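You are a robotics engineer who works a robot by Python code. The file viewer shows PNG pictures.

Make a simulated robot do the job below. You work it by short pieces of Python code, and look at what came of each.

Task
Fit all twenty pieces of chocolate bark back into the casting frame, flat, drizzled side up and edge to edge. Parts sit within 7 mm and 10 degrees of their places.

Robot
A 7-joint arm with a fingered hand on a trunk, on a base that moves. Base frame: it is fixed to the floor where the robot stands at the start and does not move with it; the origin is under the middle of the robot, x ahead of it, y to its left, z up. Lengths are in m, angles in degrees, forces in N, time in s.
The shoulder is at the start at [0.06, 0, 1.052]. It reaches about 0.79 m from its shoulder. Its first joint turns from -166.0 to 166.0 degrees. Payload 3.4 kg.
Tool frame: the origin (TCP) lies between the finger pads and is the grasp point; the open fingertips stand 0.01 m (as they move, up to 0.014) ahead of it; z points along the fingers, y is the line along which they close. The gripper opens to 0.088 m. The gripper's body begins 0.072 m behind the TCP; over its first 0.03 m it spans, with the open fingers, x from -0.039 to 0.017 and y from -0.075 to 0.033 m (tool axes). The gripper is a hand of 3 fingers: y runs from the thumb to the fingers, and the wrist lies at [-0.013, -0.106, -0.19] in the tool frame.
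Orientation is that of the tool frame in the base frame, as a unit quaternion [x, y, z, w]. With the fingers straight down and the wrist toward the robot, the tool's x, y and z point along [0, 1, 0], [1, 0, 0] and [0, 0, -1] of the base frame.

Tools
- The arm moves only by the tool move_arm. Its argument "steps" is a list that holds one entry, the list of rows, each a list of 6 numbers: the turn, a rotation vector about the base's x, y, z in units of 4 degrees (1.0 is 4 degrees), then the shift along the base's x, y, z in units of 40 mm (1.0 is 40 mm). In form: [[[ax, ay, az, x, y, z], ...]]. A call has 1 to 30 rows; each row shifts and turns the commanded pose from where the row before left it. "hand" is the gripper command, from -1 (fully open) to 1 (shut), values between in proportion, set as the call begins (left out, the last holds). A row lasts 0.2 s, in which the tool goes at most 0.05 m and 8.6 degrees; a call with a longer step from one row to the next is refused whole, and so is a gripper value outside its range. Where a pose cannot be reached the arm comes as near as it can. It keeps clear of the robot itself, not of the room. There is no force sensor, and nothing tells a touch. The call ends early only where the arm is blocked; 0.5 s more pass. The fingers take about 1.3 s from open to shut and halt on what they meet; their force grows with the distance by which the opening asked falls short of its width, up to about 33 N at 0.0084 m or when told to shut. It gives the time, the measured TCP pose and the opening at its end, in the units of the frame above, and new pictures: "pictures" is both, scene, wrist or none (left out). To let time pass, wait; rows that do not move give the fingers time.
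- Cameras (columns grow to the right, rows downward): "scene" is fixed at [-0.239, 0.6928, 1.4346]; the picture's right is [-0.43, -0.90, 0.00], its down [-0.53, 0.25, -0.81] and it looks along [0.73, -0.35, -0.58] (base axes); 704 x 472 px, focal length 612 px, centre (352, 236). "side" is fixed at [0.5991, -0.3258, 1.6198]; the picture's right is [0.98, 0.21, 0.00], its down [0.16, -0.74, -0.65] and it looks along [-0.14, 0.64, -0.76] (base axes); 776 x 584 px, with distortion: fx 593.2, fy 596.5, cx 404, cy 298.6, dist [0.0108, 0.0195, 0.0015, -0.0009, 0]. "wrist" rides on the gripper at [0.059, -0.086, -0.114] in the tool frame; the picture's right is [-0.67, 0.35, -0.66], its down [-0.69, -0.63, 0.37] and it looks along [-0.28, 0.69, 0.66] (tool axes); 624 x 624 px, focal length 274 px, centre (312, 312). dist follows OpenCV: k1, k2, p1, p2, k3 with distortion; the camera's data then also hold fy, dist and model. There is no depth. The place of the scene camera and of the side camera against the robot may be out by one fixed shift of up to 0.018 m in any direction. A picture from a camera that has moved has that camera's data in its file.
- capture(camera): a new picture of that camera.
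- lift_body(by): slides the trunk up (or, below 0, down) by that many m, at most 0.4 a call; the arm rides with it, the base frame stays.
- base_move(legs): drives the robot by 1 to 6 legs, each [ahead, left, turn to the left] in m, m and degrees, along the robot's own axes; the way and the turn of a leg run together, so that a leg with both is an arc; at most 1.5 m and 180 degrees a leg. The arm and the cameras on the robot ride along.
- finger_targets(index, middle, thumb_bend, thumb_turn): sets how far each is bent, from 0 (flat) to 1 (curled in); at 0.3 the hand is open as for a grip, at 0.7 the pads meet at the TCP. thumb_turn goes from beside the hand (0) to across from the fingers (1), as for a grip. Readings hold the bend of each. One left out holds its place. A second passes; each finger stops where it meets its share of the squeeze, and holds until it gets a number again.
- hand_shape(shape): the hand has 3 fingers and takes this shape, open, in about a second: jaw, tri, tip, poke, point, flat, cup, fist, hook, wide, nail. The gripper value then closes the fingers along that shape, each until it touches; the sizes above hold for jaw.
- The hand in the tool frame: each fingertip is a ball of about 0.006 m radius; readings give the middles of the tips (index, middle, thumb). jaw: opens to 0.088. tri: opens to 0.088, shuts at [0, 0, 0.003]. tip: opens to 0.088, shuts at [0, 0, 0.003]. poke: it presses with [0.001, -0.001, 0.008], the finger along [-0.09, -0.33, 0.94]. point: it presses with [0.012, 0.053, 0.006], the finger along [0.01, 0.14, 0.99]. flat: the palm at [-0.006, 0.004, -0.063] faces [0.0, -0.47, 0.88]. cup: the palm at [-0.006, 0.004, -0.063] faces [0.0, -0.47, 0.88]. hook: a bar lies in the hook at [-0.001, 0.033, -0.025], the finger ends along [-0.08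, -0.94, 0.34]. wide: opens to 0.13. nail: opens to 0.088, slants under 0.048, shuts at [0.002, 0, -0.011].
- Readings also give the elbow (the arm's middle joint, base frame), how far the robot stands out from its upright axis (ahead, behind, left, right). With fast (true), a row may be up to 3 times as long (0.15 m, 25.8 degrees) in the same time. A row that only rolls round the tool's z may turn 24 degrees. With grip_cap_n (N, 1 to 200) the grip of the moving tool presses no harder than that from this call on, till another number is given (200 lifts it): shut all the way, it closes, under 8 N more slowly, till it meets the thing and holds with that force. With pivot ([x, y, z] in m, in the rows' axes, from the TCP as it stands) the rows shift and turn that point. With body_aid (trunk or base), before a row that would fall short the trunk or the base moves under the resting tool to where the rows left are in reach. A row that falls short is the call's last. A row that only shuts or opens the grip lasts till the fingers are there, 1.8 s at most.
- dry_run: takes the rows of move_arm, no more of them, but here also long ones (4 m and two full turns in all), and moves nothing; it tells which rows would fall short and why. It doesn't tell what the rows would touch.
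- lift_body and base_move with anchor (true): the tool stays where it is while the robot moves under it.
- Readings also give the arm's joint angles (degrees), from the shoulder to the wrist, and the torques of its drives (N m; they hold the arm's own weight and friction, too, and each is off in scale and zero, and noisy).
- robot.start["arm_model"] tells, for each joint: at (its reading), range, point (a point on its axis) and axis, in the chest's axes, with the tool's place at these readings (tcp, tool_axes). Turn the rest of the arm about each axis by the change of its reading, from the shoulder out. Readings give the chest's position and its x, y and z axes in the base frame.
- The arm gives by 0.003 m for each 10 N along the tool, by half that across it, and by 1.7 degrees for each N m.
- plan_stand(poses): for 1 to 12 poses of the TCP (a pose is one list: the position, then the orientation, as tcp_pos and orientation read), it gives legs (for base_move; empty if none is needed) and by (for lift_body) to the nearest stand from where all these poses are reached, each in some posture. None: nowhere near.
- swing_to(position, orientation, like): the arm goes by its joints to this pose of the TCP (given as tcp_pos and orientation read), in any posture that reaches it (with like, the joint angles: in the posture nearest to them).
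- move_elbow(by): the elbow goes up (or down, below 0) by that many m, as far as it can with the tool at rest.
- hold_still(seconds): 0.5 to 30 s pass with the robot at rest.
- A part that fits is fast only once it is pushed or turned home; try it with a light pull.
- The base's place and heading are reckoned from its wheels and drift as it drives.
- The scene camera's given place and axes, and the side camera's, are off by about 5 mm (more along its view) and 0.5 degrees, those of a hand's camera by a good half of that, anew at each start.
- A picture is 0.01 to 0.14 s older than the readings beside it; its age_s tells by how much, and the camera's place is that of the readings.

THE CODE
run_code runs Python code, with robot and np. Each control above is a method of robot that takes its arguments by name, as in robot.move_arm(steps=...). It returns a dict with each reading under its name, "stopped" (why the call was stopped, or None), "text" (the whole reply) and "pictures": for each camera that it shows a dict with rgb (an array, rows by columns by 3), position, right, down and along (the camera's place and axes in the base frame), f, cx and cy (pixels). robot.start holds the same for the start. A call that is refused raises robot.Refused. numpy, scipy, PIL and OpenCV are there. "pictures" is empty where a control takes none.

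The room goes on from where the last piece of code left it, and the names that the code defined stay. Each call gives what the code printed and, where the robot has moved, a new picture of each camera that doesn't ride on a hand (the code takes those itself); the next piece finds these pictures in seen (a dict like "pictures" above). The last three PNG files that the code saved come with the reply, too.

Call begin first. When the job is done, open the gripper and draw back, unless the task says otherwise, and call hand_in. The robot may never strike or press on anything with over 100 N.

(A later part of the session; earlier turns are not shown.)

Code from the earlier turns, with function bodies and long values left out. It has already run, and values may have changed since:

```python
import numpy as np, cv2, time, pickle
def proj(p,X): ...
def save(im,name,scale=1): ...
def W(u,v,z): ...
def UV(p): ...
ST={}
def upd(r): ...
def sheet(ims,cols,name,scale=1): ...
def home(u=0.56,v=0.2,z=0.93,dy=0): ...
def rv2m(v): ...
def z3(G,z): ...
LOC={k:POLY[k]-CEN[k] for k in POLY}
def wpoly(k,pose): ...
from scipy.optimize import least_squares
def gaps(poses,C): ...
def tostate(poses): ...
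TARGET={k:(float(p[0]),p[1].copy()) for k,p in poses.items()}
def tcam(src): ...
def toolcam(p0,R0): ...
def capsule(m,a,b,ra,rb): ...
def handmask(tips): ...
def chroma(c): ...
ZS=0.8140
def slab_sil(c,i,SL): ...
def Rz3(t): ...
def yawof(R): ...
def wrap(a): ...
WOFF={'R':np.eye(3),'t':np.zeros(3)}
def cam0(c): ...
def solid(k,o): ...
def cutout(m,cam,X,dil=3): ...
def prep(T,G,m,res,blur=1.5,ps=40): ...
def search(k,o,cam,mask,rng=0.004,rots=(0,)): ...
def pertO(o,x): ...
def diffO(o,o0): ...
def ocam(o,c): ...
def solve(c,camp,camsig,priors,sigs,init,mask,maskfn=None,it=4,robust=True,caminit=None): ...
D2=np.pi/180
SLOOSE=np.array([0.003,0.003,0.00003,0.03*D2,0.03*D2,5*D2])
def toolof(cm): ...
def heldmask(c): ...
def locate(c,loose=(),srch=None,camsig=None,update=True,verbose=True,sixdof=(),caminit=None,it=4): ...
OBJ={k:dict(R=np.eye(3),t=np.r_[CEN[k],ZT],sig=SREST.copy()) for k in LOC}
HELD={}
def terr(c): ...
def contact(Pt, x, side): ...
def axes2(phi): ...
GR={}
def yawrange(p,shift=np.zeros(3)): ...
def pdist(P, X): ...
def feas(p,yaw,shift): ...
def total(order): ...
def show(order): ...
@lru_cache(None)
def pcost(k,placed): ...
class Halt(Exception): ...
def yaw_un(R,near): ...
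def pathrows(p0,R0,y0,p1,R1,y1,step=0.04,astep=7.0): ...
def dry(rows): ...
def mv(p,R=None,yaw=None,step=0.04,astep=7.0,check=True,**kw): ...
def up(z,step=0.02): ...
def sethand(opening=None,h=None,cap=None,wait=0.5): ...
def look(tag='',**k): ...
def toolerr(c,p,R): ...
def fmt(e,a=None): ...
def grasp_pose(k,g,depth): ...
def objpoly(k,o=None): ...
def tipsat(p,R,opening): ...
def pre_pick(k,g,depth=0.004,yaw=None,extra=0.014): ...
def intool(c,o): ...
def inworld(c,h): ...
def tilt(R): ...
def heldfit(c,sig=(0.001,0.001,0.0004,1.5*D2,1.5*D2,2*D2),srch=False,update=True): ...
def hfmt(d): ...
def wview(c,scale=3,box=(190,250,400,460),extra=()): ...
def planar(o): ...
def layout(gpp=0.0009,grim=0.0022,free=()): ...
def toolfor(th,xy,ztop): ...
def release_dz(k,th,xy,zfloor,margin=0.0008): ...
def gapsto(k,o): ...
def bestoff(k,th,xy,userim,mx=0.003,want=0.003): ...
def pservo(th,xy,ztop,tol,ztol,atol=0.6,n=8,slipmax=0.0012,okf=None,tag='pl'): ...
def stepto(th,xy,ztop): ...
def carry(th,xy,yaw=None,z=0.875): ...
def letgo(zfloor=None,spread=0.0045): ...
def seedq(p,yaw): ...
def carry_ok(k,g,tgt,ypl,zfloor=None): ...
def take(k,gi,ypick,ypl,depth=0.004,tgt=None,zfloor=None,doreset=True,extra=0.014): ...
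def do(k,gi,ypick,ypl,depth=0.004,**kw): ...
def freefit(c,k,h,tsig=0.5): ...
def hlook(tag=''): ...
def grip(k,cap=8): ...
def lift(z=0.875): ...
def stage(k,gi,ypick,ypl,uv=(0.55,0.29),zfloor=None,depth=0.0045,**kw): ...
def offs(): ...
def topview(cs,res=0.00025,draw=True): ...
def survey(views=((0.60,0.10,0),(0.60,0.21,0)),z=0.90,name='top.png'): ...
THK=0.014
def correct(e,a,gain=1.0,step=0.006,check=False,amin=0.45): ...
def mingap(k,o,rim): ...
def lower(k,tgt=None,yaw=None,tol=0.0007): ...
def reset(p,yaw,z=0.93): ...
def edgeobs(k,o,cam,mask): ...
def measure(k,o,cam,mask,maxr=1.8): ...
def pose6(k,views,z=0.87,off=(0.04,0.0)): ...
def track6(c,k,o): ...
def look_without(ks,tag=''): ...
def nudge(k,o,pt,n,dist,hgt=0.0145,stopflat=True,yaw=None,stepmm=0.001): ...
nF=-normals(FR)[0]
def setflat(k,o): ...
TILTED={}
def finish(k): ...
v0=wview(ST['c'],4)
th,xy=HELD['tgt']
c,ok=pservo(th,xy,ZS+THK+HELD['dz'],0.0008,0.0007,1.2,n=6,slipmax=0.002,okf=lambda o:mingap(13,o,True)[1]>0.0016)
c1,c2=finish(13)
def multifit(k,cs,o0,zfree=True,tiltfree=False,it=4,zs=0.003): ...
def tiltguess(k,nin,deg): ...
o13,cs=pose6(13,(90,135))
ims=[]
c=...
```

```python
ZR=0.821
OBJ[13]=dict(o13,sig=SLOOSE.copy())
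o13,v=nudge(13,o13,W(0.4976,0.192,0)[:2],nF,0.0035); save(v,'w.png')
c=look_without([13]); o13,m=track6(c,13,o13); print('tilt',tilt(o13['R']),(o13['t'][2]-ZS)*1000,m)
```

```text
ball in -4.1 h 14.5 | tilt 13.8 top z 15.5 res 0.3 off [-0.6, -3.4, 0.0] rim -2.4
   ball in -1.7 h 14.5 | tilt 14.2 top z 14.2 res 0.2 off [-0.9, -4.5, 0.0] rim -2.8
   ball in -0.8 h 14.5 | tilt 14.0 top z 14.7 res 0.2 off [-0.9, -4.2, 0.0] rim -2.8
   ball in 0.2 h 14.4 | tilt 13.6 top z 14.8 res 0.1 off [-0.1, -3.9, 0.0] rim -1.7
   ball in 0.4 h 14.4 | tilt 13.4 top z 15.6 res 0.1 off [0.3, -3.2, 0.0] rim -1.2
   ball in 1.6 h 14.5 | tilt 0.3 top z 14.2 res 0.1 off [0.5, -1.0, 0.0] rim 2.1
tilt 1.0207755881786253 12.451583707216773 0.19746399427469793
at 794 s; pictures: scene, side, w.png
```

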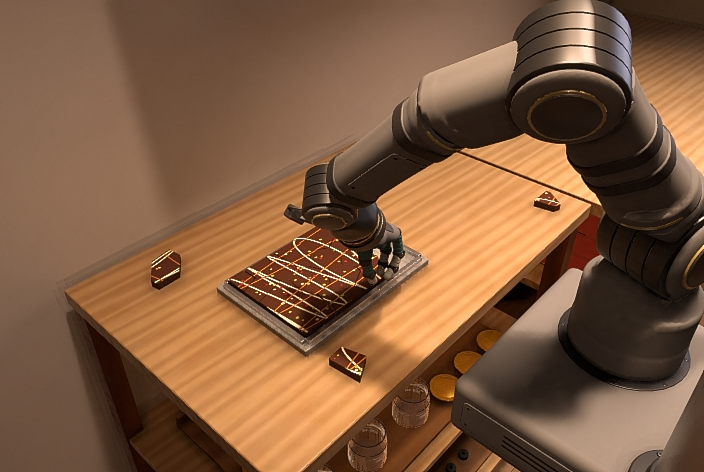

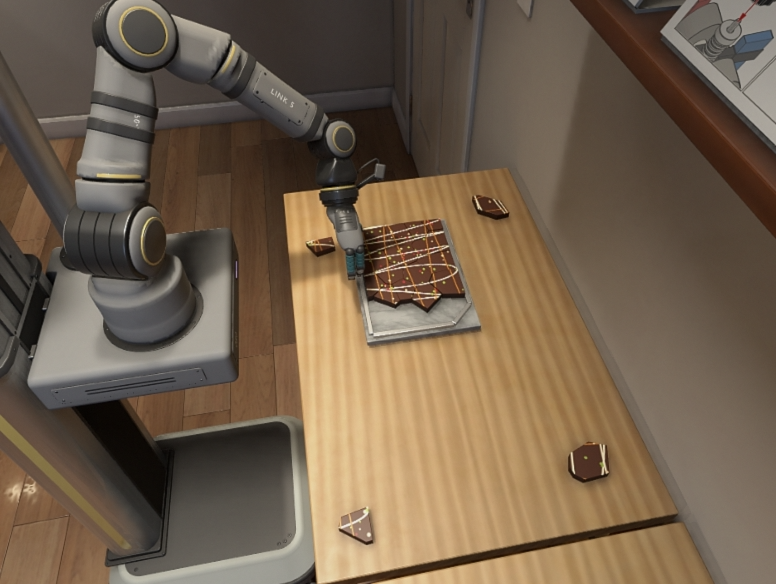

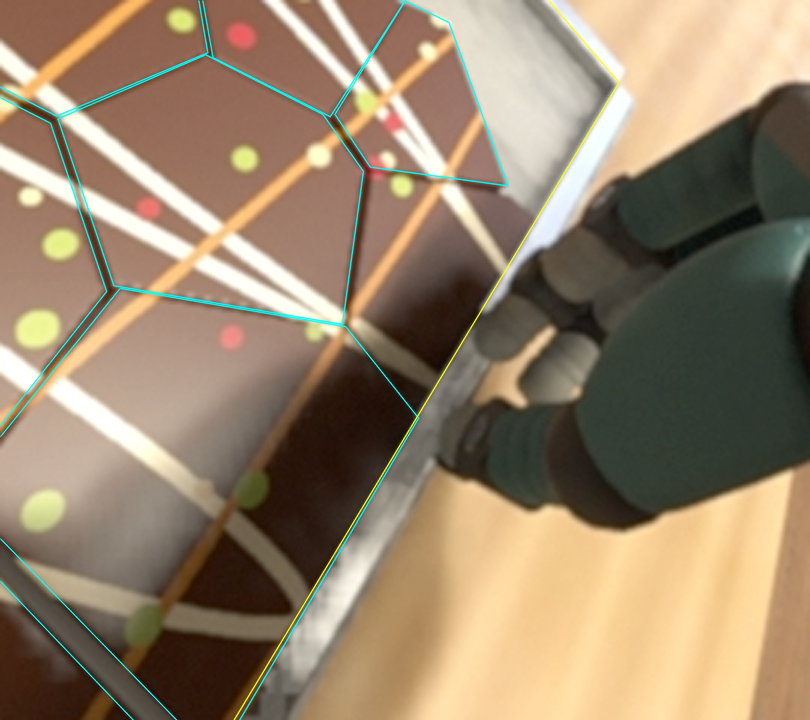

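```python
setflat(13,o13); OBJ[13]['t'][:2]=TARGET[13][1]+W(0.0005,-0.001,0)[:2]; TILTED.clear(); look(verbose=True,loose=(13,))
cs=survey(((0.57,0.09,10),(0.60,0.20,10)))
print([(i,int(g['ypick']),int(g['yplace']),g['ang'],round(g['mg']*1000,1),round(g['s']*1000),g['block']) for i,g in enumerate(GR[20])])
cg=take(20,1,-10,169,depth=0.0035); save(wview(cg,4),'w.png')
```

```text
cam dev [-0.8  0.2 -0.1] sd [0.1  0.1  0.07] objs {1: 9, 3: 8, 6: 13, 7: 9, 8: 14, 11: 10, 14: 18, 18: 17, 19: 12, 0: 8, 2: 14, 13: 9} moved {13: ([0.0, -0.1, -0.1], 9)}
  cam dev [-0.4 -0.   0.4] sd [0.15 0.14 0.14] objs {1: 9, 3: 16, 6: 13, 7: 9, 8: 14, 9: 6, 10: 6, 11: 10, 12: 13, 14: 19, 15: 10, 16: 13, 19: 12, 0: 14, 2: 3, 13: 8} moved {}
  cam dev [-0.9 -0.2  0.4] sd [0.12 0.12 0.08] objs {1: 9, 3: 16, 6: 2, 7: 9, 8: 14, 9: 6, 10: 6, 11: 10, 12: 13, 14: 19, 15: 10, 16: 16, 18: 13, 19: 12, 0: 9, 2: 14, 13: 9} moved {}
off {1: [0.8, -1.5, 1.5], 2: [0.3, -1.3, 0.3], 3: [-0.7, -0.8, -0.1], 6: [1.0, 0.5, -0.2], 7: [-0.3, 0.3, 0.9], 8: [-0.2, 0.3, -0.0], 9: [-0.8, -1.0, 0.5], 10: [0.4, 0.4, 0.5], 11: [0.6, -0.2, 0.6], 12: [-0.6, -0.0, 0.1], 13: [0.6, -1.1, -0.4], 14: [0.0, 0.3, 0.3], 15: [-0.0, 1.1, -0.1], 16: [0.1, 0.3, -0.2], 18: [0.3, 0.7, -0.2], 19: [-0.2, -0.1, -0.1]}
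gaps {(18, 0): [1.3, 1.0], (14, 16): [0.9, 1.4], (14, 18): [1.4, 1.1], (14, 19): [1.6, 1.6], (2, 18): [2.8, 3.3], (2, 0): [1.9, 2.3], (2, 13): [0.6, 1.0], (2, 11): [0.3, 0.3], (2, 14): [1.2, 0.8], (13, 0): [2.5, 2.2], (16, 0): [1.3, 1.6], (16, 18): [0.8, 0.8], (15, 0): [0.8, 0.7], (15, 16): [0.9, 1.2], (10, 0): [1.2, 1.4], (10, 15): [0.9, 1.4], (11, 13): [1.1, 1.7], (11, 19): [0.2, 0.5], (11, 14): [1.2, 1.2], (12, 16): [0.8, 0.6], (12, 14): [0.3, 0.5], (12, 0): [2.3, 2.3], (12, 15): [2.2, 2.0], (9, 10): [2.5, 2.6], (9, 15): [1.3, 1.9], (9, 12): [0.1, 0.3], (9, 0): [2.3, 2.6], (3, 12): [1.8, 1.7], (3, 14): [0.9, 0.9], (3, 19): [0.2, 0.3], (3, 6): [0.1, -0.0], (3, 0): [2.6, 2.3], (6, 0): [0.8, 0.7], (6, 19): [1.7, 1.8], (6, 8): [2.2, 2.1], (8, 19): [0.7, 1.0], (7, 8): [0.8, 1.5], (7, 19): [0.6, 0.9], (7, 11): [0.1, 0.3], (1, 7): [0.0, 0.5], (1, 11): [2.6, 2.1], (1, 13): [1.1, 2.1]}
[(0, 109, -70, [-8, -8, 13], np.float64(4.2), -2, [13, 5]), (1, -10, 169, [11, 11, 10], np.float64(5.3), 2, [17])]
pick 20 yaw -10 open 58 nearest 17 271.7 mm
   err [-0.4, -0.1, 0.8] [0.1, 0.0, 0.3] 8
   err [-0.5, -0.2, 0.8] [0.1, 0.1, 0.2] 8
   err [-0.9, -0.3, 0.5] [0.1, 0.1, 0.2] 8
   err [-0.6, -0.1, -0.2] [-0.1, 0.2, 0.1] 8
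  opening 34.7 [[4.8, 20.1, 2.5], [-9.2, 23.2, 4.5], [0.2, -27.8, 3.0]]
  on closing [-0.7, -1.6, 0.0][0.1, -0.3, 1.7] (10, 0.30583470075971075, 0.17604788885311767) tool moved [-0.8, -1.2, 0.9] read [-0.9, -0.3, 0.8] csd 0.60
  on lifting [-0.0, -0.1, 0.0][0.8, 0.1, 0.4] (7, 0.9561099685608201, 0.16496408651195998) top z in tool 0.5 tilt 1.2 opening 34.4
at 818 s; pictures: scene, side, top.png, w.png
```

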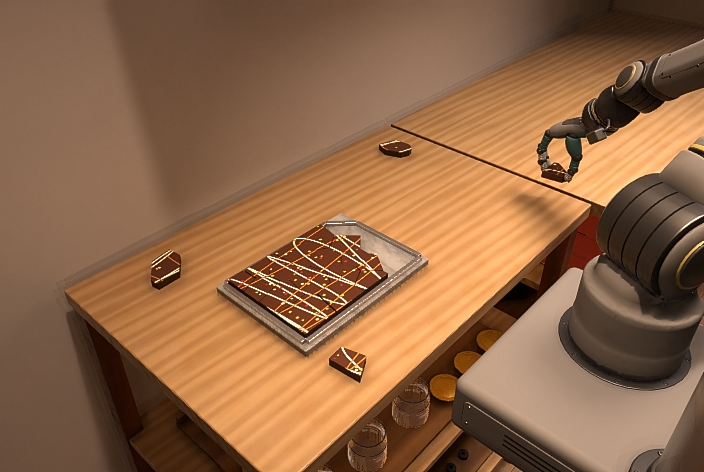

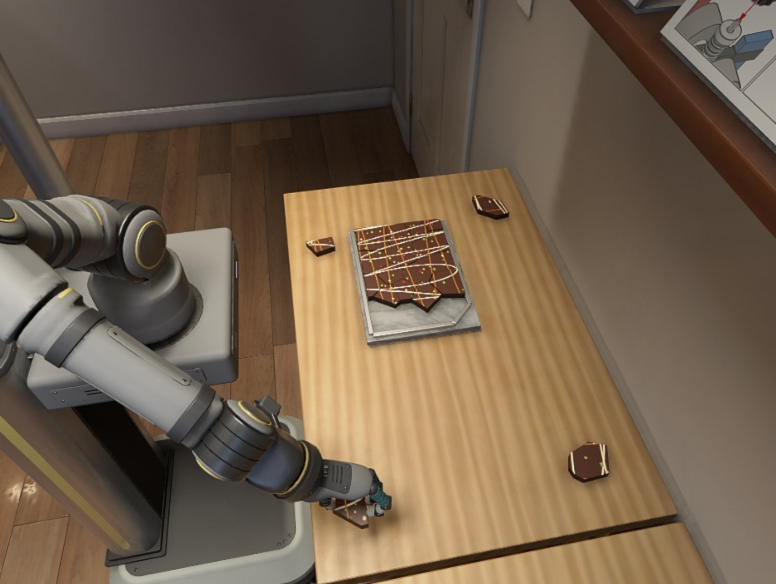

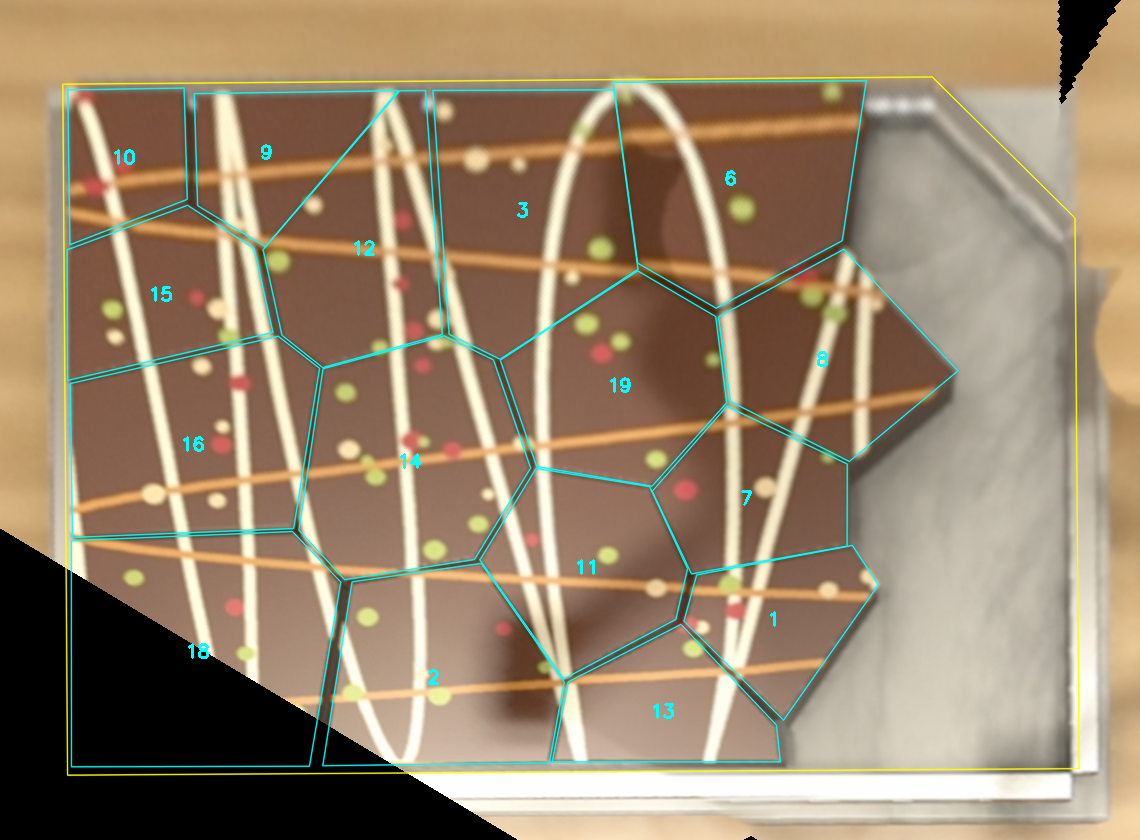

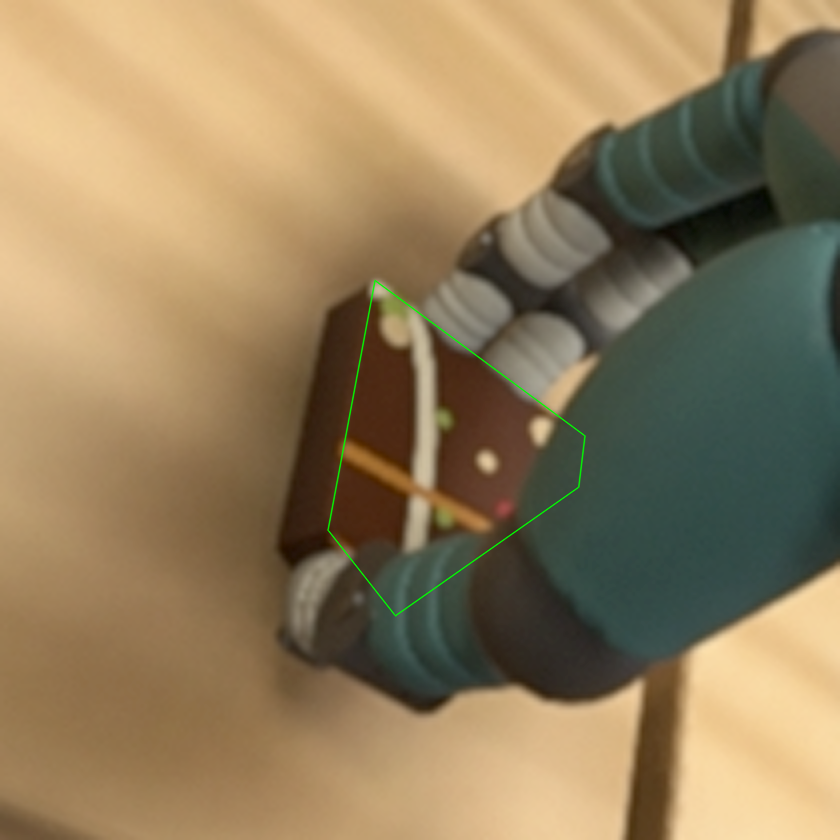

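```python
c,ok=lower(20,yaw=169); v1=wview(c,3)
print(ok)
```

```text
layout min gap 0.3 shift [ 0.3 -0.8] 0.7
  carried; yaw 172 [  44.6   72.2   74.6   85.1  -44.3  104.7 -135.5]
  release at 1.9 mm (rim); entry offset [ 0.4 -3. ] clear 2.1 / 2.1
   z+16.0 err [0.4, -0.7, 0.0] [-0.5, 0.1, -0.1] slip [-0.5, -0.2, -0.0][-0.0, -0.4, 0.0] {1: 2.2, 13: 3.1, 'rim': 1.7} n 7 csd 0.15
   z+7.9 err [0.3, -0.1, 0.6] [-0.4, 0.2, -0.0] slip [-0.5, -0.2, -0.0][0.0, -0.3, 0.1] {1: 2.7, 13: 3.7, 'rim': 1.8} n 7 csd 0.15
   z+2.4 err [0.0, 3.4, -0.3] [-0.3, 0.1, -0.1] slip [-0.5, -0.2, -0.0][-0.0, -0.3, -0.0] {1: 3.3, 13: 4.3, 'rim': 1.7} n 10 csd 0.16
   z+2.4 err [0.6, -0.2, -0.3] [-0.3, 0.2, -0.3] slip [-0.5, -0.2, -0.0][0.0, -0.3, -0.1] {1: 0.8, 13: 0.6, 'rim': 1.1} n 10 csd 0.14
True
at 831 s; pictures: scene, side
```

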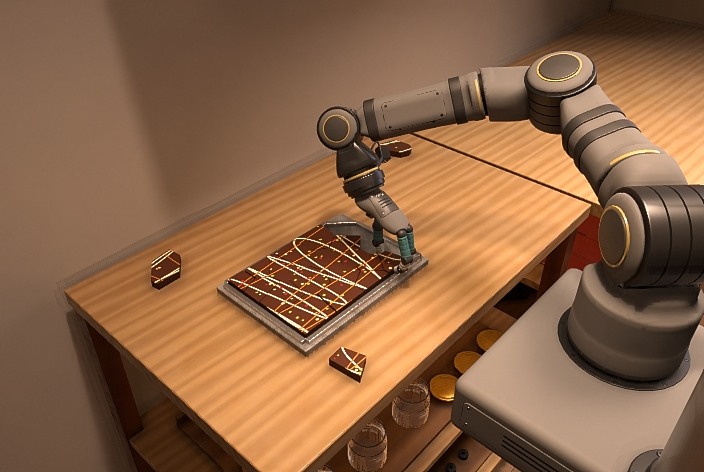

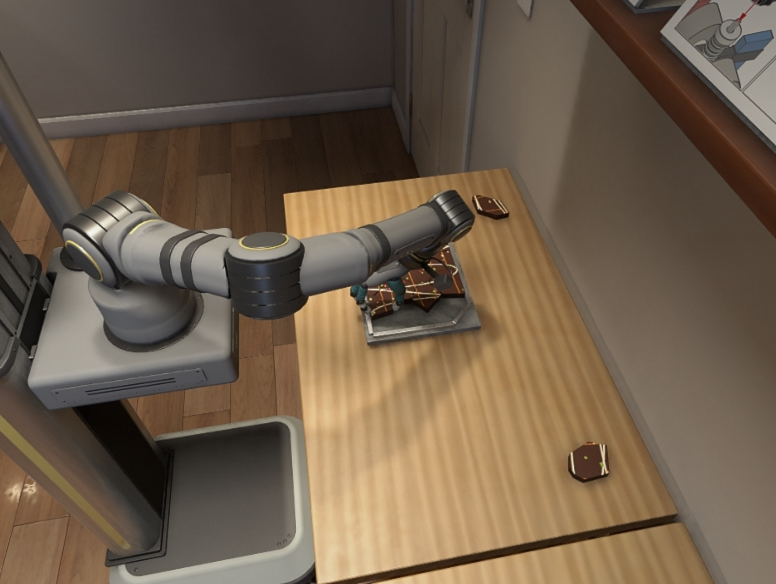

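```python
c1,c2=finish(20)
import inspect
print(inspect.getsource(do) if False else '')
```

```text
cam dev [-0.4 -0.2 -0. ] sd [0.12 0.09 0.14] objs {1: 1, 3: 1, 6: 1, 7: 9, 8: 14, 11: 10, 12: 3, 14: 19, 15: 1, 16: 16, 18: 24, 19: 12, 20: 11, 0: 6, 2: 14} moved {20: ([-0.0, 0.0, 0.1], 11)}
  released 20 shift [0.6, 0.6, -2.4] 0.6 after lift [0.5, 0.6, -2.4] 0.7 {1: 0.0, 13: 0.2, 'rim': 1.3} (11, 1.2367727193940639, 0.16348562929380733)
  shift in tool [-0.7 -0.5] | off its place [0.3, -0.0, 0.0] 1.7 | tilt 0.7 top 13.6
at 835 s; pictures: scene, side
```

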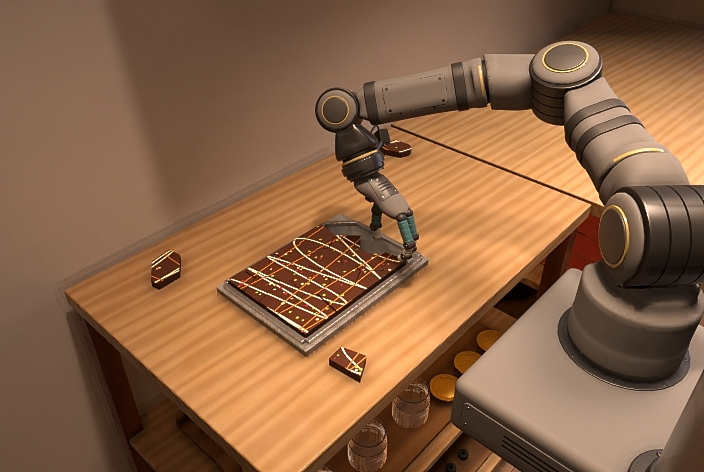

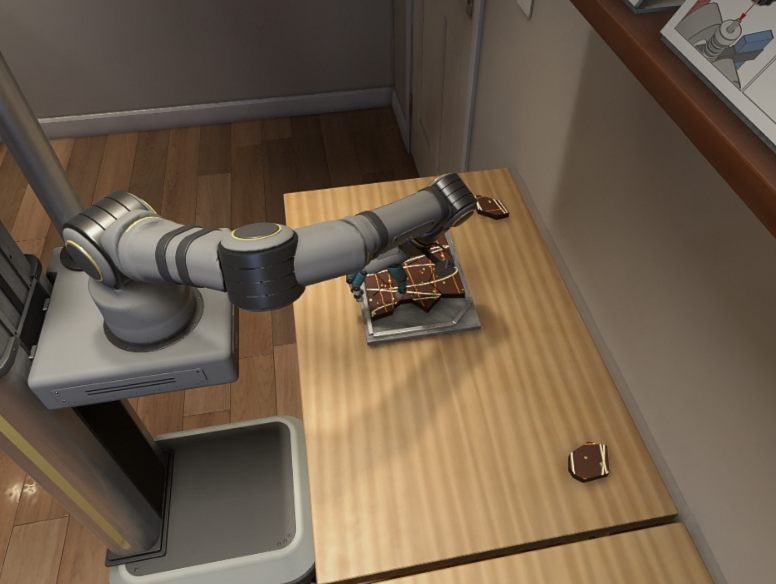

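```python
up(0.90) if False else None
print(ST.keys())
survey(((0.57,0.09,10),(0.60,0.20,10)))
```

```text
dict_keys(['r', 'p', 'R', 'q', 'cp', 'cR', 'yaw', 'dry', 'c'])
  cam dev [0.1 0.3 1. ] sd [0.15 0.14 0.13] objs {1: 9, 3: 16, 6: 13, 7: 9, 8: 14, 9: 6, 10: 6, 11: 10, 12: 13, 14: 19, 15: 10, 16: 13, 19: 12, 20: 11, 0: 12, 2: 3, 13: 8} moved {}
  cam dev [ 0.5 -0.1 -0.8] sd [0.12 0.12 0.08] objs {1: 9, 3: 16, 6: 10, 7: 9, 8: 8, 9: 6, 10: 6, 11: 10, 12: 13, 14: 19, 15: 10, 16: 16, 18: 12, 19: 11, 20: 9, 0: 7, 2: 12, 13: 9} moved {}
off {1: [0.8, -1.5, 1.5], 2: [0.4, -1.2, 0.2], 3: [-0.7, -0.8, -0.1], 6: [1.0, 0.5, -0.2], 7: [-0.3, 0.3, 0.9], 8: [-0.2, 0.3, -0.2], 9: [-0.7, -1.1, 0.4], 10: [0.5, 0.4, 0.5], 11: [0.6, -0.1, 0.5], 12: [-0.5, -0.1, 0.1], 13: [0.6, -1.1, -0.5], 14: [0.1, 0.4, 0.3], 15: [0.1, 1.1, -0.1], 16: [0.2, 0.3, -0.2], 18: [0.4, 0.8, -0.3], 19: [-0.1, -0.1, -0.1], 20: [0.3, -0.0, 1.7]}
gaps {(18, 0): [1.3, 0.9], (14, 16): [0.9, 1.4], (14, 18): [1.4, 1.1], (14, 19): [1.6, 1.6], (2, 18): [2.8, 3.3], (2, 0): [2.0, 2.4], (2, 13): [0.6, 1.0], (2, 11): [0.3, 0.3], (2, 14): [1.2, 0.8], (13, 0): [2.6, 2.2], (13, 20): [0.5, 0.2], (16, 0): [1.3, 1.6], (16, 18): [0.8, 0.8], (15, 0): [0.8, 0.7], (15, 16): [0.9, 1.2], (10, 0): [1.1, 1.3], (10, 15): [0.9, 1.4], (11, 13): [1.1, 1.7], (11, 19): [0.2, 0.5], (11, 14): [1.2, 1.2], (12, 16): [0.7, 0.6], (12, 14): [0.3, 0.4], (12, 0): [2.3, 2.3], (12, 15): [2.1, 2.0], (9, 10): [2.5, 2.5], (9, 15): [1.3, 1.9], (9, 12): [0.1, 0.3], (9, 0): [2.3, 2.6], (3, 12): [1.9, 1.7], (3, 14): [0.9, 0.9], (3, 19): [0.2, 0.3], (3, 6): [0.0, -0.0], (3, 0): [2.5, 2.3], (6, 0): [0.8, 0.6], (6, 19): [1.7, 1.8], (6, 8): [2.2, 2.1], (8, 19): [0.7, 0.9], (7, 8): [0.8, 1.5], (7, 19): [0.6, 0.9], (7, 11): [0.1, 0.3], (1, 7): [0.0, 0.5], (1, 11):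 [2.6, 2.1], (1, 13): [1.1, 2.2], (1, 20): [0.1, 0.2], (20, 0): [1.3, 2.8]}
at 840 s; pictures: scene, side, top.png
```

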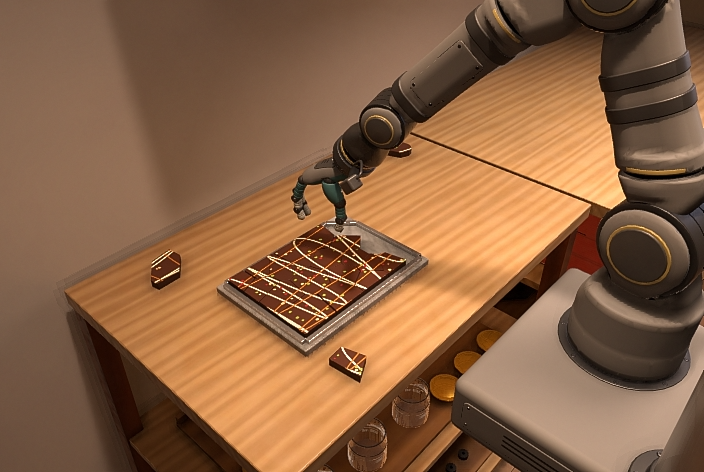

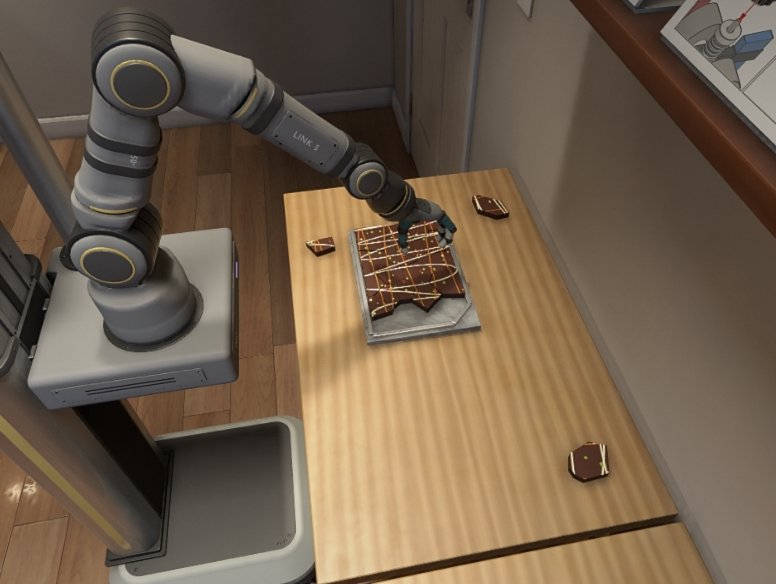

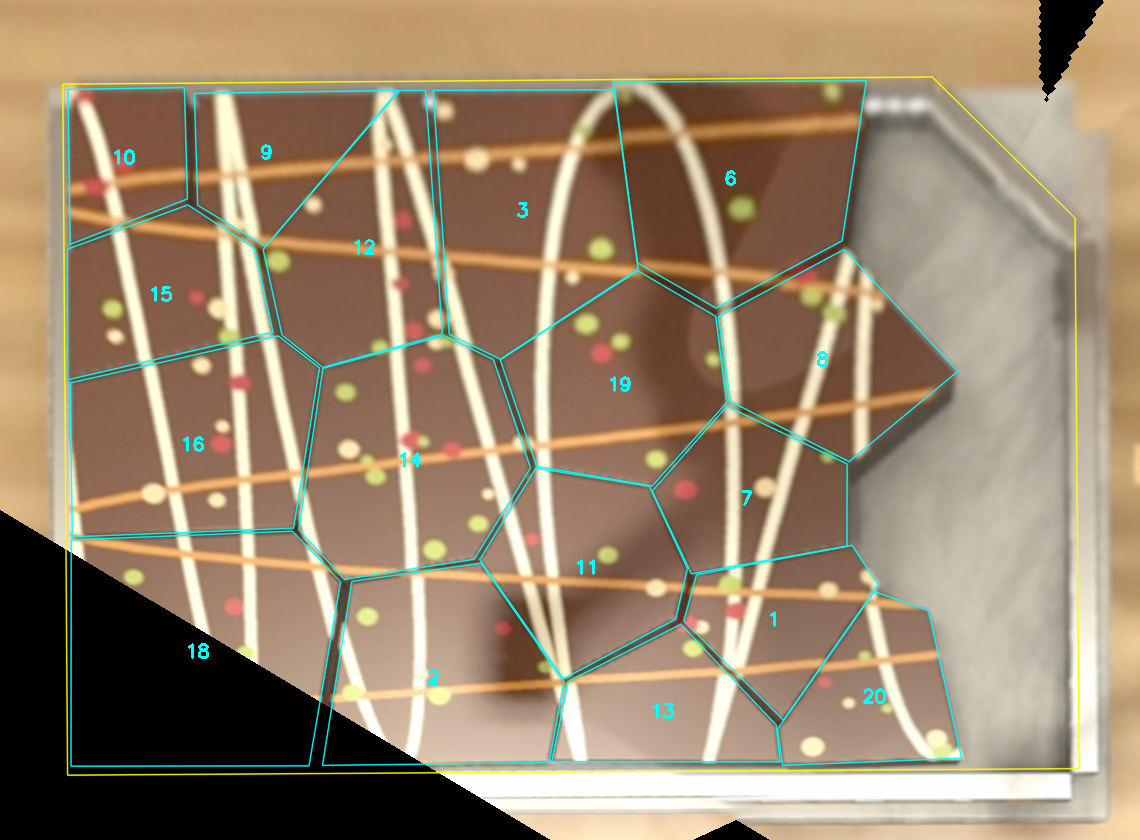

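```python
try:
    r=take(17,0,-18,-89,depth=0.003)
    print('taken')
except Exception as e:
    print('EXC',type(e),e)
```

```text
pick 17 yaw -18 open 68 nearest slab 251.4 mm
EXC <class 'Halt'> not reachable: would fall short: row 4 (row 4: the arm is stretched; short by 0.016 m and 0.0 degrees; no clear posture reaches the last pose from here; it does with the base 0.1 m ahead and 0.0 to the left; it does with the tool turned by [2.0, -30.0, 0.0] degrees about the base axes; with body_aid the robot look
at 844 s; pictures: scene, side
```

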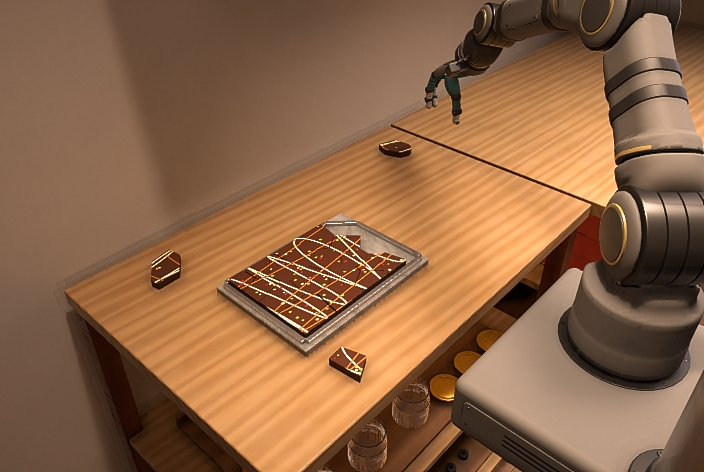

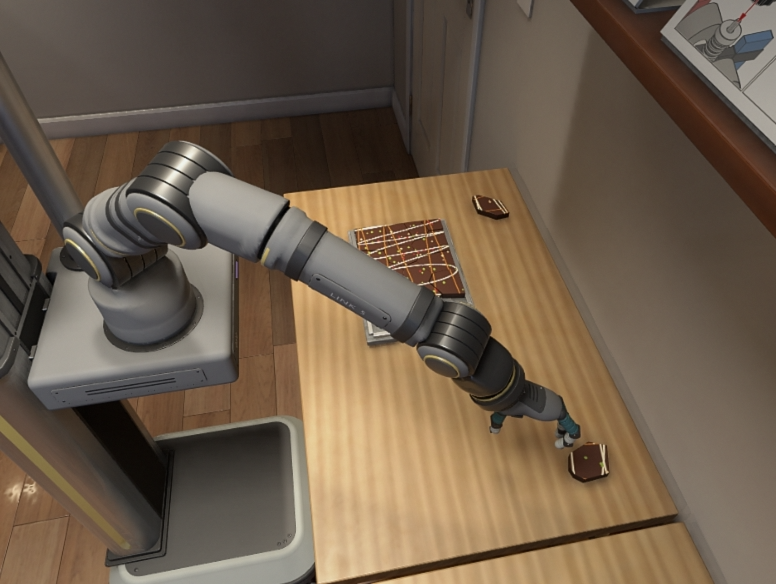

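```python
r=ST['r']
for k,v in r.items():
    if k not in('pictures','text'): print(k, np.round(v,4) if isinstance(v,(list,tuple,np.ndarray,float)) else v)
print(WOFF)
```

```text
stopped None
time_s 843.9
tcp_pos [0.6836 0.0753 0.9292]
orientation [ 0.682  0.731 -0.001  0.   ]
opening 0.069
shape jaw
bend [0.39 0.39 0.39 0.99]
fingertips [[ 0.005   0.0397  0.004 ]
 [-0.0087  0.0399  0.0024]
 [ 0.     -0.0407  0.0032]]
joint angles [ 48.1  43.   17.1  73.6   1.   29.6 -21. ]
joint torques [ -0.08 -12.85   0.41  -4.67   0.2   -0.51   0.05]
elbow [0.2856 0.0993 1.2175]
joints allow a turn about the tool's z of [ 90. -50.]
trunk travel left (down, up) [-0.525  0.065]
robot x, y, heading [ 0.0452  0.157  22.7   ]
stands out [0.616 0.269 0.275 0.362]
chest position [0.0446 0.1553 1.0514]
chest axes [[ 0.9225  0.3861  0.0001]
 [-0.3861  0.9225  0.0001]
 [-0.0001 -0.0001  1.    ]]
{'R': array([[1., 0., 0.],
       [0., 1., 0.],
       [0., 0., 1.]]), 't': array([0.0004, 0.    , 0.    ])}
at 844 s; pictures: none, as the robot has not moved
```

```python
from PIL import Image, ImageDraw
import cv2
def pj(c,P):
    P=np.atleast_2d(P)-np.array(c['position'])
    x=P@np.array(c['right']);y=P@np.array(c['down']);z=P@np.array(c['along'])
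    return np.c_[c['cx']+c['f']*x/z,c['cy']+c.get('fy',c['f'])*y/z]
ims=[]
for src in (robot.start['pictures'],seen):
    c=src['scene']; im=Image.fromarray(np.array(c['rgb'])).resize((1408,944),Image.BICUBIC); d=ImageDraw.Draw(im)
    for z,col in((0.0,'cyan'),(0.25,'lime')):
        pts=[W(0.37,-0.148,z),W(0.37,-0.27,z),W(0.0,-0.27,z),W(0.0,-0.148,z),W(0.37,-0.148,z)]
        q=pj(c,np.array(pts))*2
        d.line([tuple(p) for p in q],fill=col,width=2)
    ims.append(im.crop((800,300,1408,944)))
o_=Image.new('RGB',(1216,644)); o_.paste(ims[0],(0,0)); o_.paste(ims[1],(608,0)); o_.save('floor.png')
c=robot.start['pictures']['side']; Image.fromarray(np.array(c['rgb'])).save('side0.png')
```

```text
at 844 s; pictures: floor.png, side0.png
```

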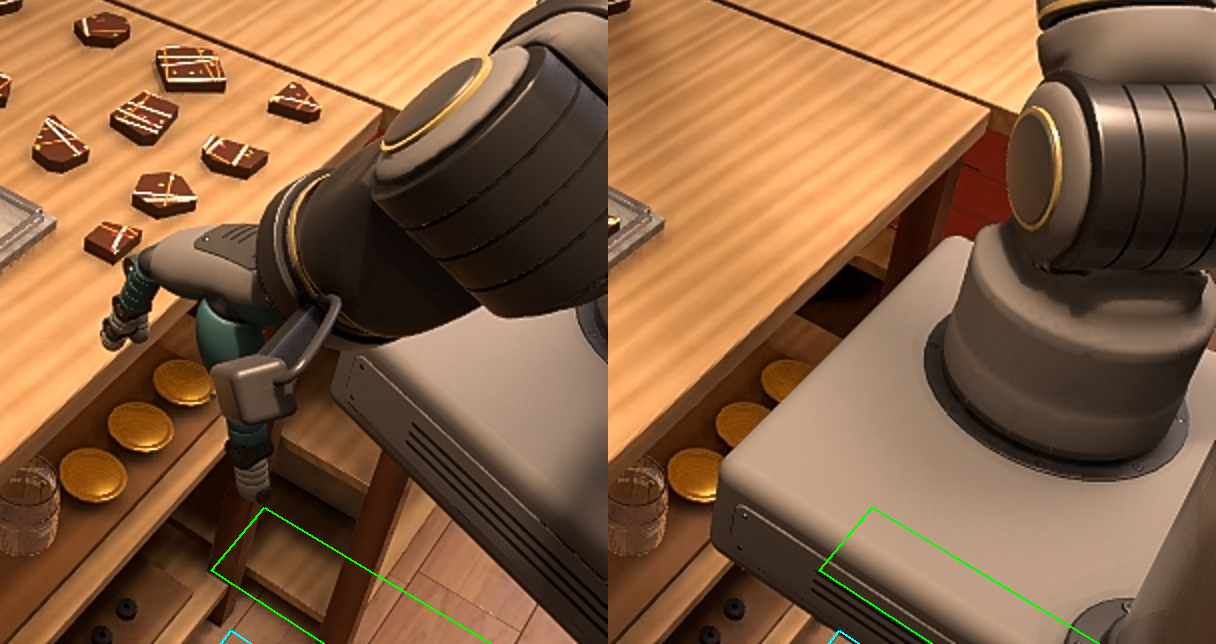

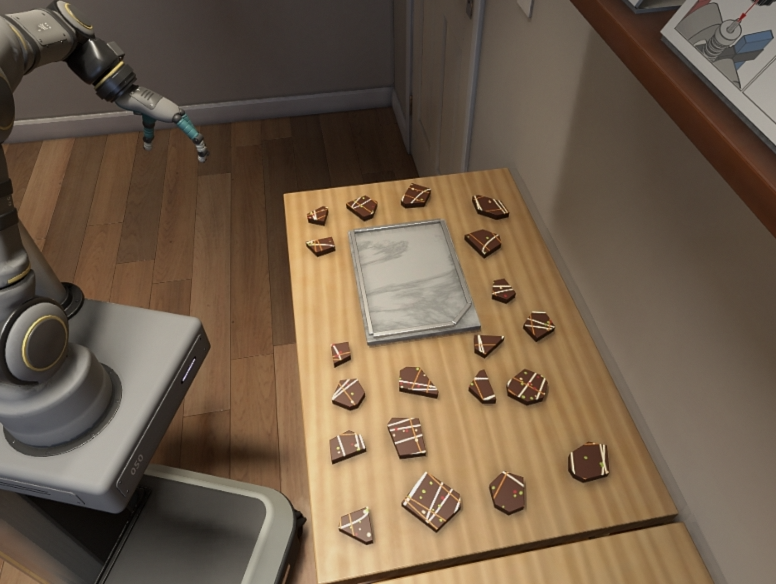

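```python
def bp(c,px,z):
    d=np.array(c['along'])+(px[0]-c['cx'])/c['f']*np.array(c['right'])+(px[1]-c['cy'])/c.get('fy',c['f'])*np.array(c['down'])
    p=np.array(c['position']); return p+d*(z-p[2])/d[2]
for px in((355,580),(680,520)): print('side',np.round(UV(bp(seen['side'],px,0.8)),3))
for px in((392,125),(590,205),(600,210)): print('scene',np.round(UV(bp(seen['scene'],px,0.8)),3))
print('leg',np.round(UV(bp(seen['scene'],(570,472),0.0)),3), np.round(UV(bp(seen['scene'],(570,472),0.1)),3))
print('base',np.round(UV(np.array([0.0452,0.157,0])),3))
# right side of base as seen by the side camera (top of the base about z 0.2?)
for z in (0.1,0.2,0.3): print(z,[np.round(UV(bp(seen['side'],px,z)),3) for px in((300,425),(165,437),(310,570))])
```

```text
side [ 0.408 -0.293]
side [ 0.86  -0.295]
scene [ 0.875 -0.323]
scene [ 0.371 -0.305]
scene [ 0.349 -0.301]
leg [ 0.255 -0.348] [ 0.24  -0.273]
base [0.102 0.128]
0.1 [array([0.285, 0.349]), array([-0.092,  0.378]), array([ 0.284, -0.049])]
0.2 [array([0.294, 0.291]), array([-0.058,  0.318]), array([ 0.293, -0.081])]
0.3 [array([0.304, 0.233]), array([-0.024,  0.259]), array([ 0.303, -0.112])]
at 844 s; pictures: none, as the robot has not moved
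```

```python
import types
import dis,gc
def names(co):
    s=set(co.co_names)
    for c_ in co.co_consts:
        if isinstance(c_,types.CodeType): s|=names(c_)
    return s
def gl(co):
    s=set(i.argval for i in dis.get_instructions(co) if i.opname in('LOAD_GLOBAL','LOAD_NAME'))
    for c_ in co.co_consts:
        if isinstance(c_,types.CodeType): s|=gl(c_)
    return s
FN_={k_:v_ for k_,v_ in list(globals().items()) if isinstance(v_,types.FunctionType)}
for nm in ('pj','bp','f','k','v','c','r','d','q','im','ims','z','pts','src','col','o_','px','names','gl','dis','gc','types','inspect','Image','ImageDraw','ok','v1','c1','c2'):
    print(nm,[k_ for k_,v_ in FN_.items() if nm in gl(v_.__code__)])
print([o__ for o__ in gc.get_objects() if isinstance(o__,types.FunctionType) and o__.__name__=='pj'])
```

```text
pj ['BA']
bp []
f []
k []
v []
c ['Cc', 'mf']
r []
d ['D']
q []
im []
ims []
z []
pts []
src []
col []
o_ []
px []
names ['names']
gl ['gl']
dis ['gl']
gc []
types ['names', 'gl']
inspect []
Image ['save']
ImageDraw []
ok []
v1 []
c1 []
c2 []
[<function pj at 0x7f7b8122efc0>]
at 844 s; pictures: none, as the robot has not moved
```

```python
home(0.60,0.10,0.93,0)
r_=robot.base_move(legs=[[-0.001,-0.09,0]]); upd(r_); print(r_['stopped'], r_['robot x, y, heading'], np.round(UV(np.r_[r_['robot x, y, heading'][:2],0]),3))
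ST['cp']=ST['p'].copy()
home(0.57,0.12,0.90,10)
c=look(verbose=True)
```

```text
None [0.0785, 0.071, 22.4] [0.1   0.036]
  cam dev [-0.6  1.   0.2] sd [0.12 0.11 0.1 ] objs {1: 9, 3: 16, 6: 13, 7: 9, 8: 14, 9: 6, 10: 6, 11: 10, 12: 13, 14: 19, 15: 10, 16: 16, 18: 5, 19: 12, 20: 11, 0: 6, 2: 9, 13: 9} moved {}
at 849 s; pictures: scene, side
```

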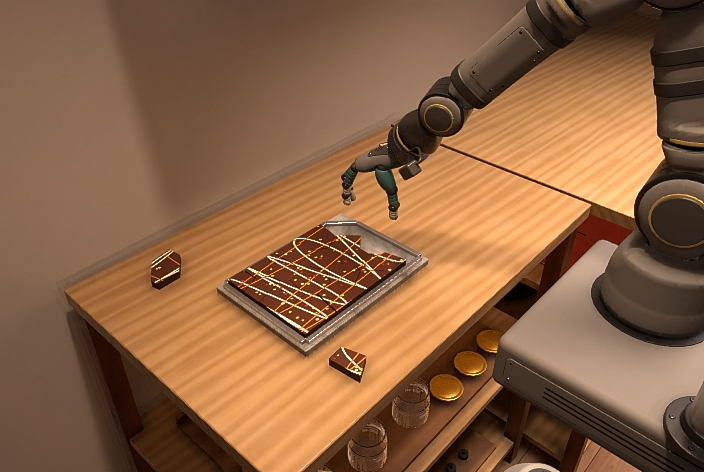

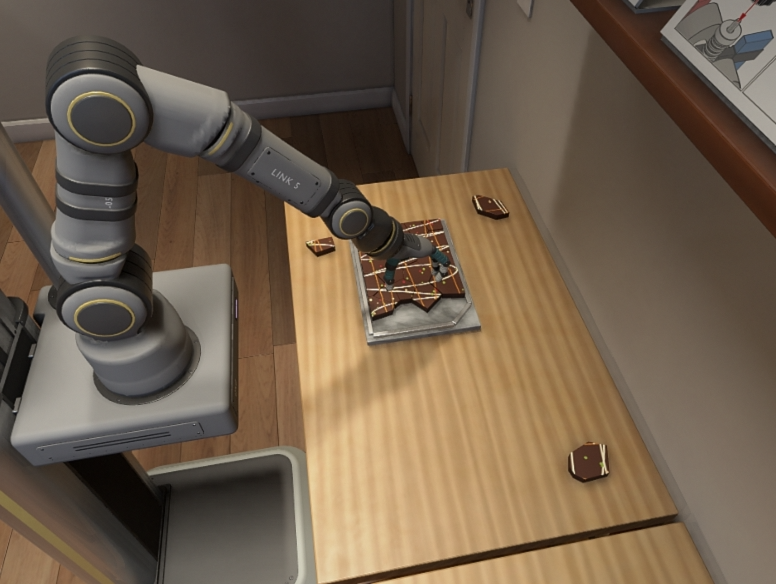

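```python
try:
    r=take(17,0,-18,-89,depth=0.003)
    print('taken')
except Exception as e:
    print('EXC',type(e),e)
```

```text
pick 17 yaw -18 open 68 nearest slab 251.4 mm
   err [-0.0, -0.0, 0.0] [-0.0, -0.0, 0.4] 10
  opening 49.0 [[4.9, 30.0, 3.2], [-8.8, 30.5, 3.3], [0.8, -31.9, 2.2]]
  on closing [-0.1, -0.8, 0.0][0.0, -0.1, 0.5] (12, 0.7031863642098326, 0.21298910095213094) tool moved [1.5, 0.2, 1.3] read [0.1, 0.1, 0.2] csd 0.60
  on lifting [0.0, -0.1, 0.0][-0.2, 0.1, -0.0] (10, 0.9075508591978718, 0.2192529657338874) top z in tool 0.2 tilt 0.2 opening 49.0
taken
at 862 s; pictures: scene, side
```

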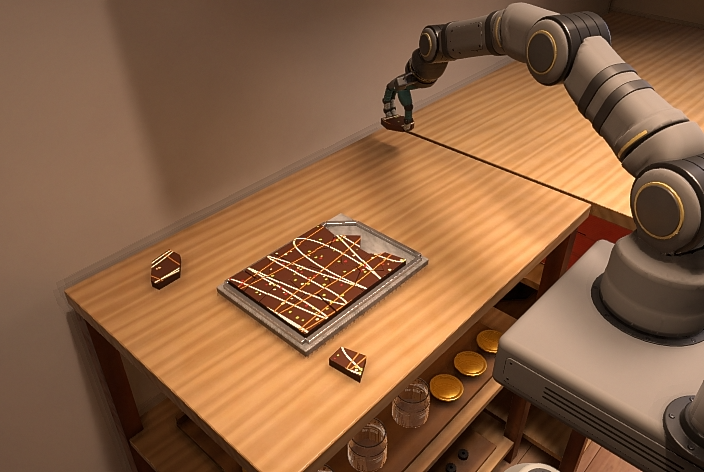

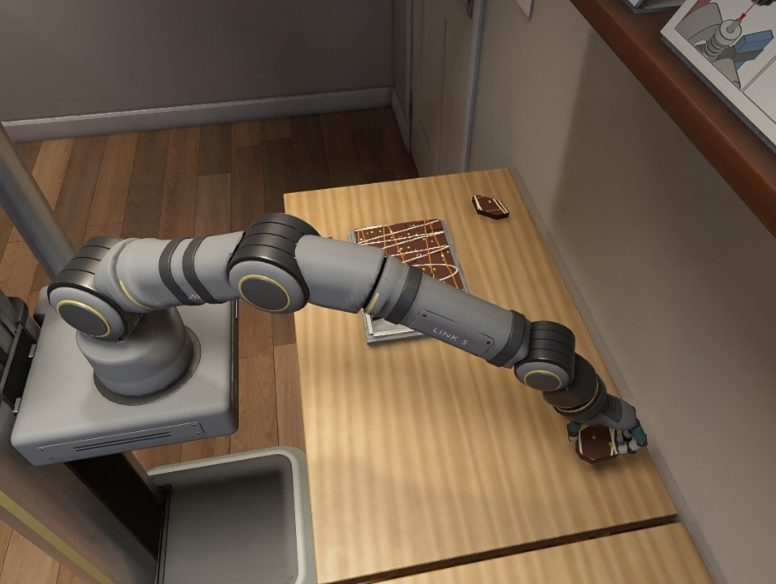

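```python
try:
    c,ok=lower(17,yaw=-89); v1=wview(c,3); save(v1,'w.png'); print(ok)
except Exception as e:
    print('EXC',type(e),e)
```

```text
layout min gap 0.2 shift [ 0.7 -0.5] 0.5
  carried; yaw -89 [-64.1  48.7 -52.5  96.    2.   62.4 107.3]
  release at 8.9 mm (piece 7); entry offset [-0.4 -3. ] clear 2.3 / 0.7
   z+15.9 err [0.3, -0.2, 0.1] [-0.3, -0.5, 0.2] slip [0.6, -0.5, 0.0][0.3, -0.3, 1.1] {1: 2.2, 7: 4.3, 8: 2.9, 20: 1.9, 'rim': -1.3} n 9 csd 0.12
   z+9.9 err [0.6, 2.0, -0.8] [-0.2, -0.3, -1.9] slip [0.2, -0.4, 0.0][0.1, -0.0, -1.0] {1: 1.6, 7: 3.7, 8: 1.7, 20: 1.6, 'rim': -1.0} n 8 csd 0.12
   z+9.0 err [0.3, 0.8, 0.1] [-0.5, 0.1, 0.0] slip [0.1, 0.0, 0.0][0.2, 0.3, -0.6] {1: 0.8, 7: 2.5, 8: 1.3, 20: 1.5, 'rim': 0.7} n 8 csd 0.12
   z+9.0 err [0.1, 0.8, 0.1] [-0.5, 0.1, -0.1] slip [0.1, -0.0, 0.0][0.2, 0.3, -0.7] {1: 0.9, 7: 2.5, 8: 1.0, 20: 1.8, 'rim': 0.6} n 8 csd 0.12
   z+9.0 err [-0.1, 0.7, 0.1] [-0.5, 0.1, -0.1] slip [0.1, -0.0, 0.0][0.2, 0.3, -0.7] {1: 1.0, 7: 2.4, 8: 0.8, 20: 2.0, 'rim': 0.7} n 8 csd 0.12
   z+9.1 err [-0.5, 0.5, 0.0] [-0.4, 0.1, -0.1] slip [0.1, -0.0, 0.0][0.2, 0.3, -0.7] {1: 1.0, 7: 2.2, 8: 0.4, 20: 2.3, 'rim': 1.0} n 8 csd 0.12
   z+8.9 err [-0.9, -1.2, 0.2] [-0.5, 0.2, -0.0] slip [0.2, -0.0, 0.0][0.2, 0.4, -0.6] {1: 0.2, 7: 0.5, 8: -0.5, 20: 2.1, 'rim': 2.6} n 8 csd 0.12
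   z+8.8 err [-0.8, -1.0, 0.3] [-0.6, 0.1, 0.0] slip [0.2, -0.1, 0.0][0.2, 0.3, -0.6] {1: 0.3, 7: 0.7, 8: -0.3, 20: 2.0, 'rim': 2.5} n 8 csd 0.12
   z+9.2 err [0.2, 0.3, -0.0] [-0.5, 0.1, 0.3] slip [0.3, -0.1, 0.0][0.1, 0.4, -0.3] {1: 0.9, 7: 1.9, 8: 1.5, 20: 1.5, 'rim': 1.0} n 8 csd 0.12
   z+9.4 err [0.2, 0.4, -0.3] [-0.4, 0.1, 0.4] slip [0.3, -0.1, 0.0][0.2, 0.3, -0.2] {1: 0.9, 7: 2.0, 8: 1.6, 20: 1.6, 'rim': 0.9} n 8 csd 0.12
   z+9.4 err [0.1, 0.3, -0.3] [-0.4, 0.1, 0.4] slip [0.3, -0.1, 0.0][0.1, 0.4, -0.2] {1: 0.9, 7: 1.9, 8: 1.5, 20: 1.6, 'rim': 1.0} n 8 csd 0.12
   z+9.1 err [0.2, -0.4, 0.0] [-0.4, 0.1, 0.4] slip [0.3, -0.1, 0.0][0.2, 0.4, -0.2] {1: 0.3, 7: 1.2, 8: 1.1, 20: 1.3, 'rim': 1.7} n 8 csd 0.12
True
at 874 s; pictures: scene, side, w.png
```

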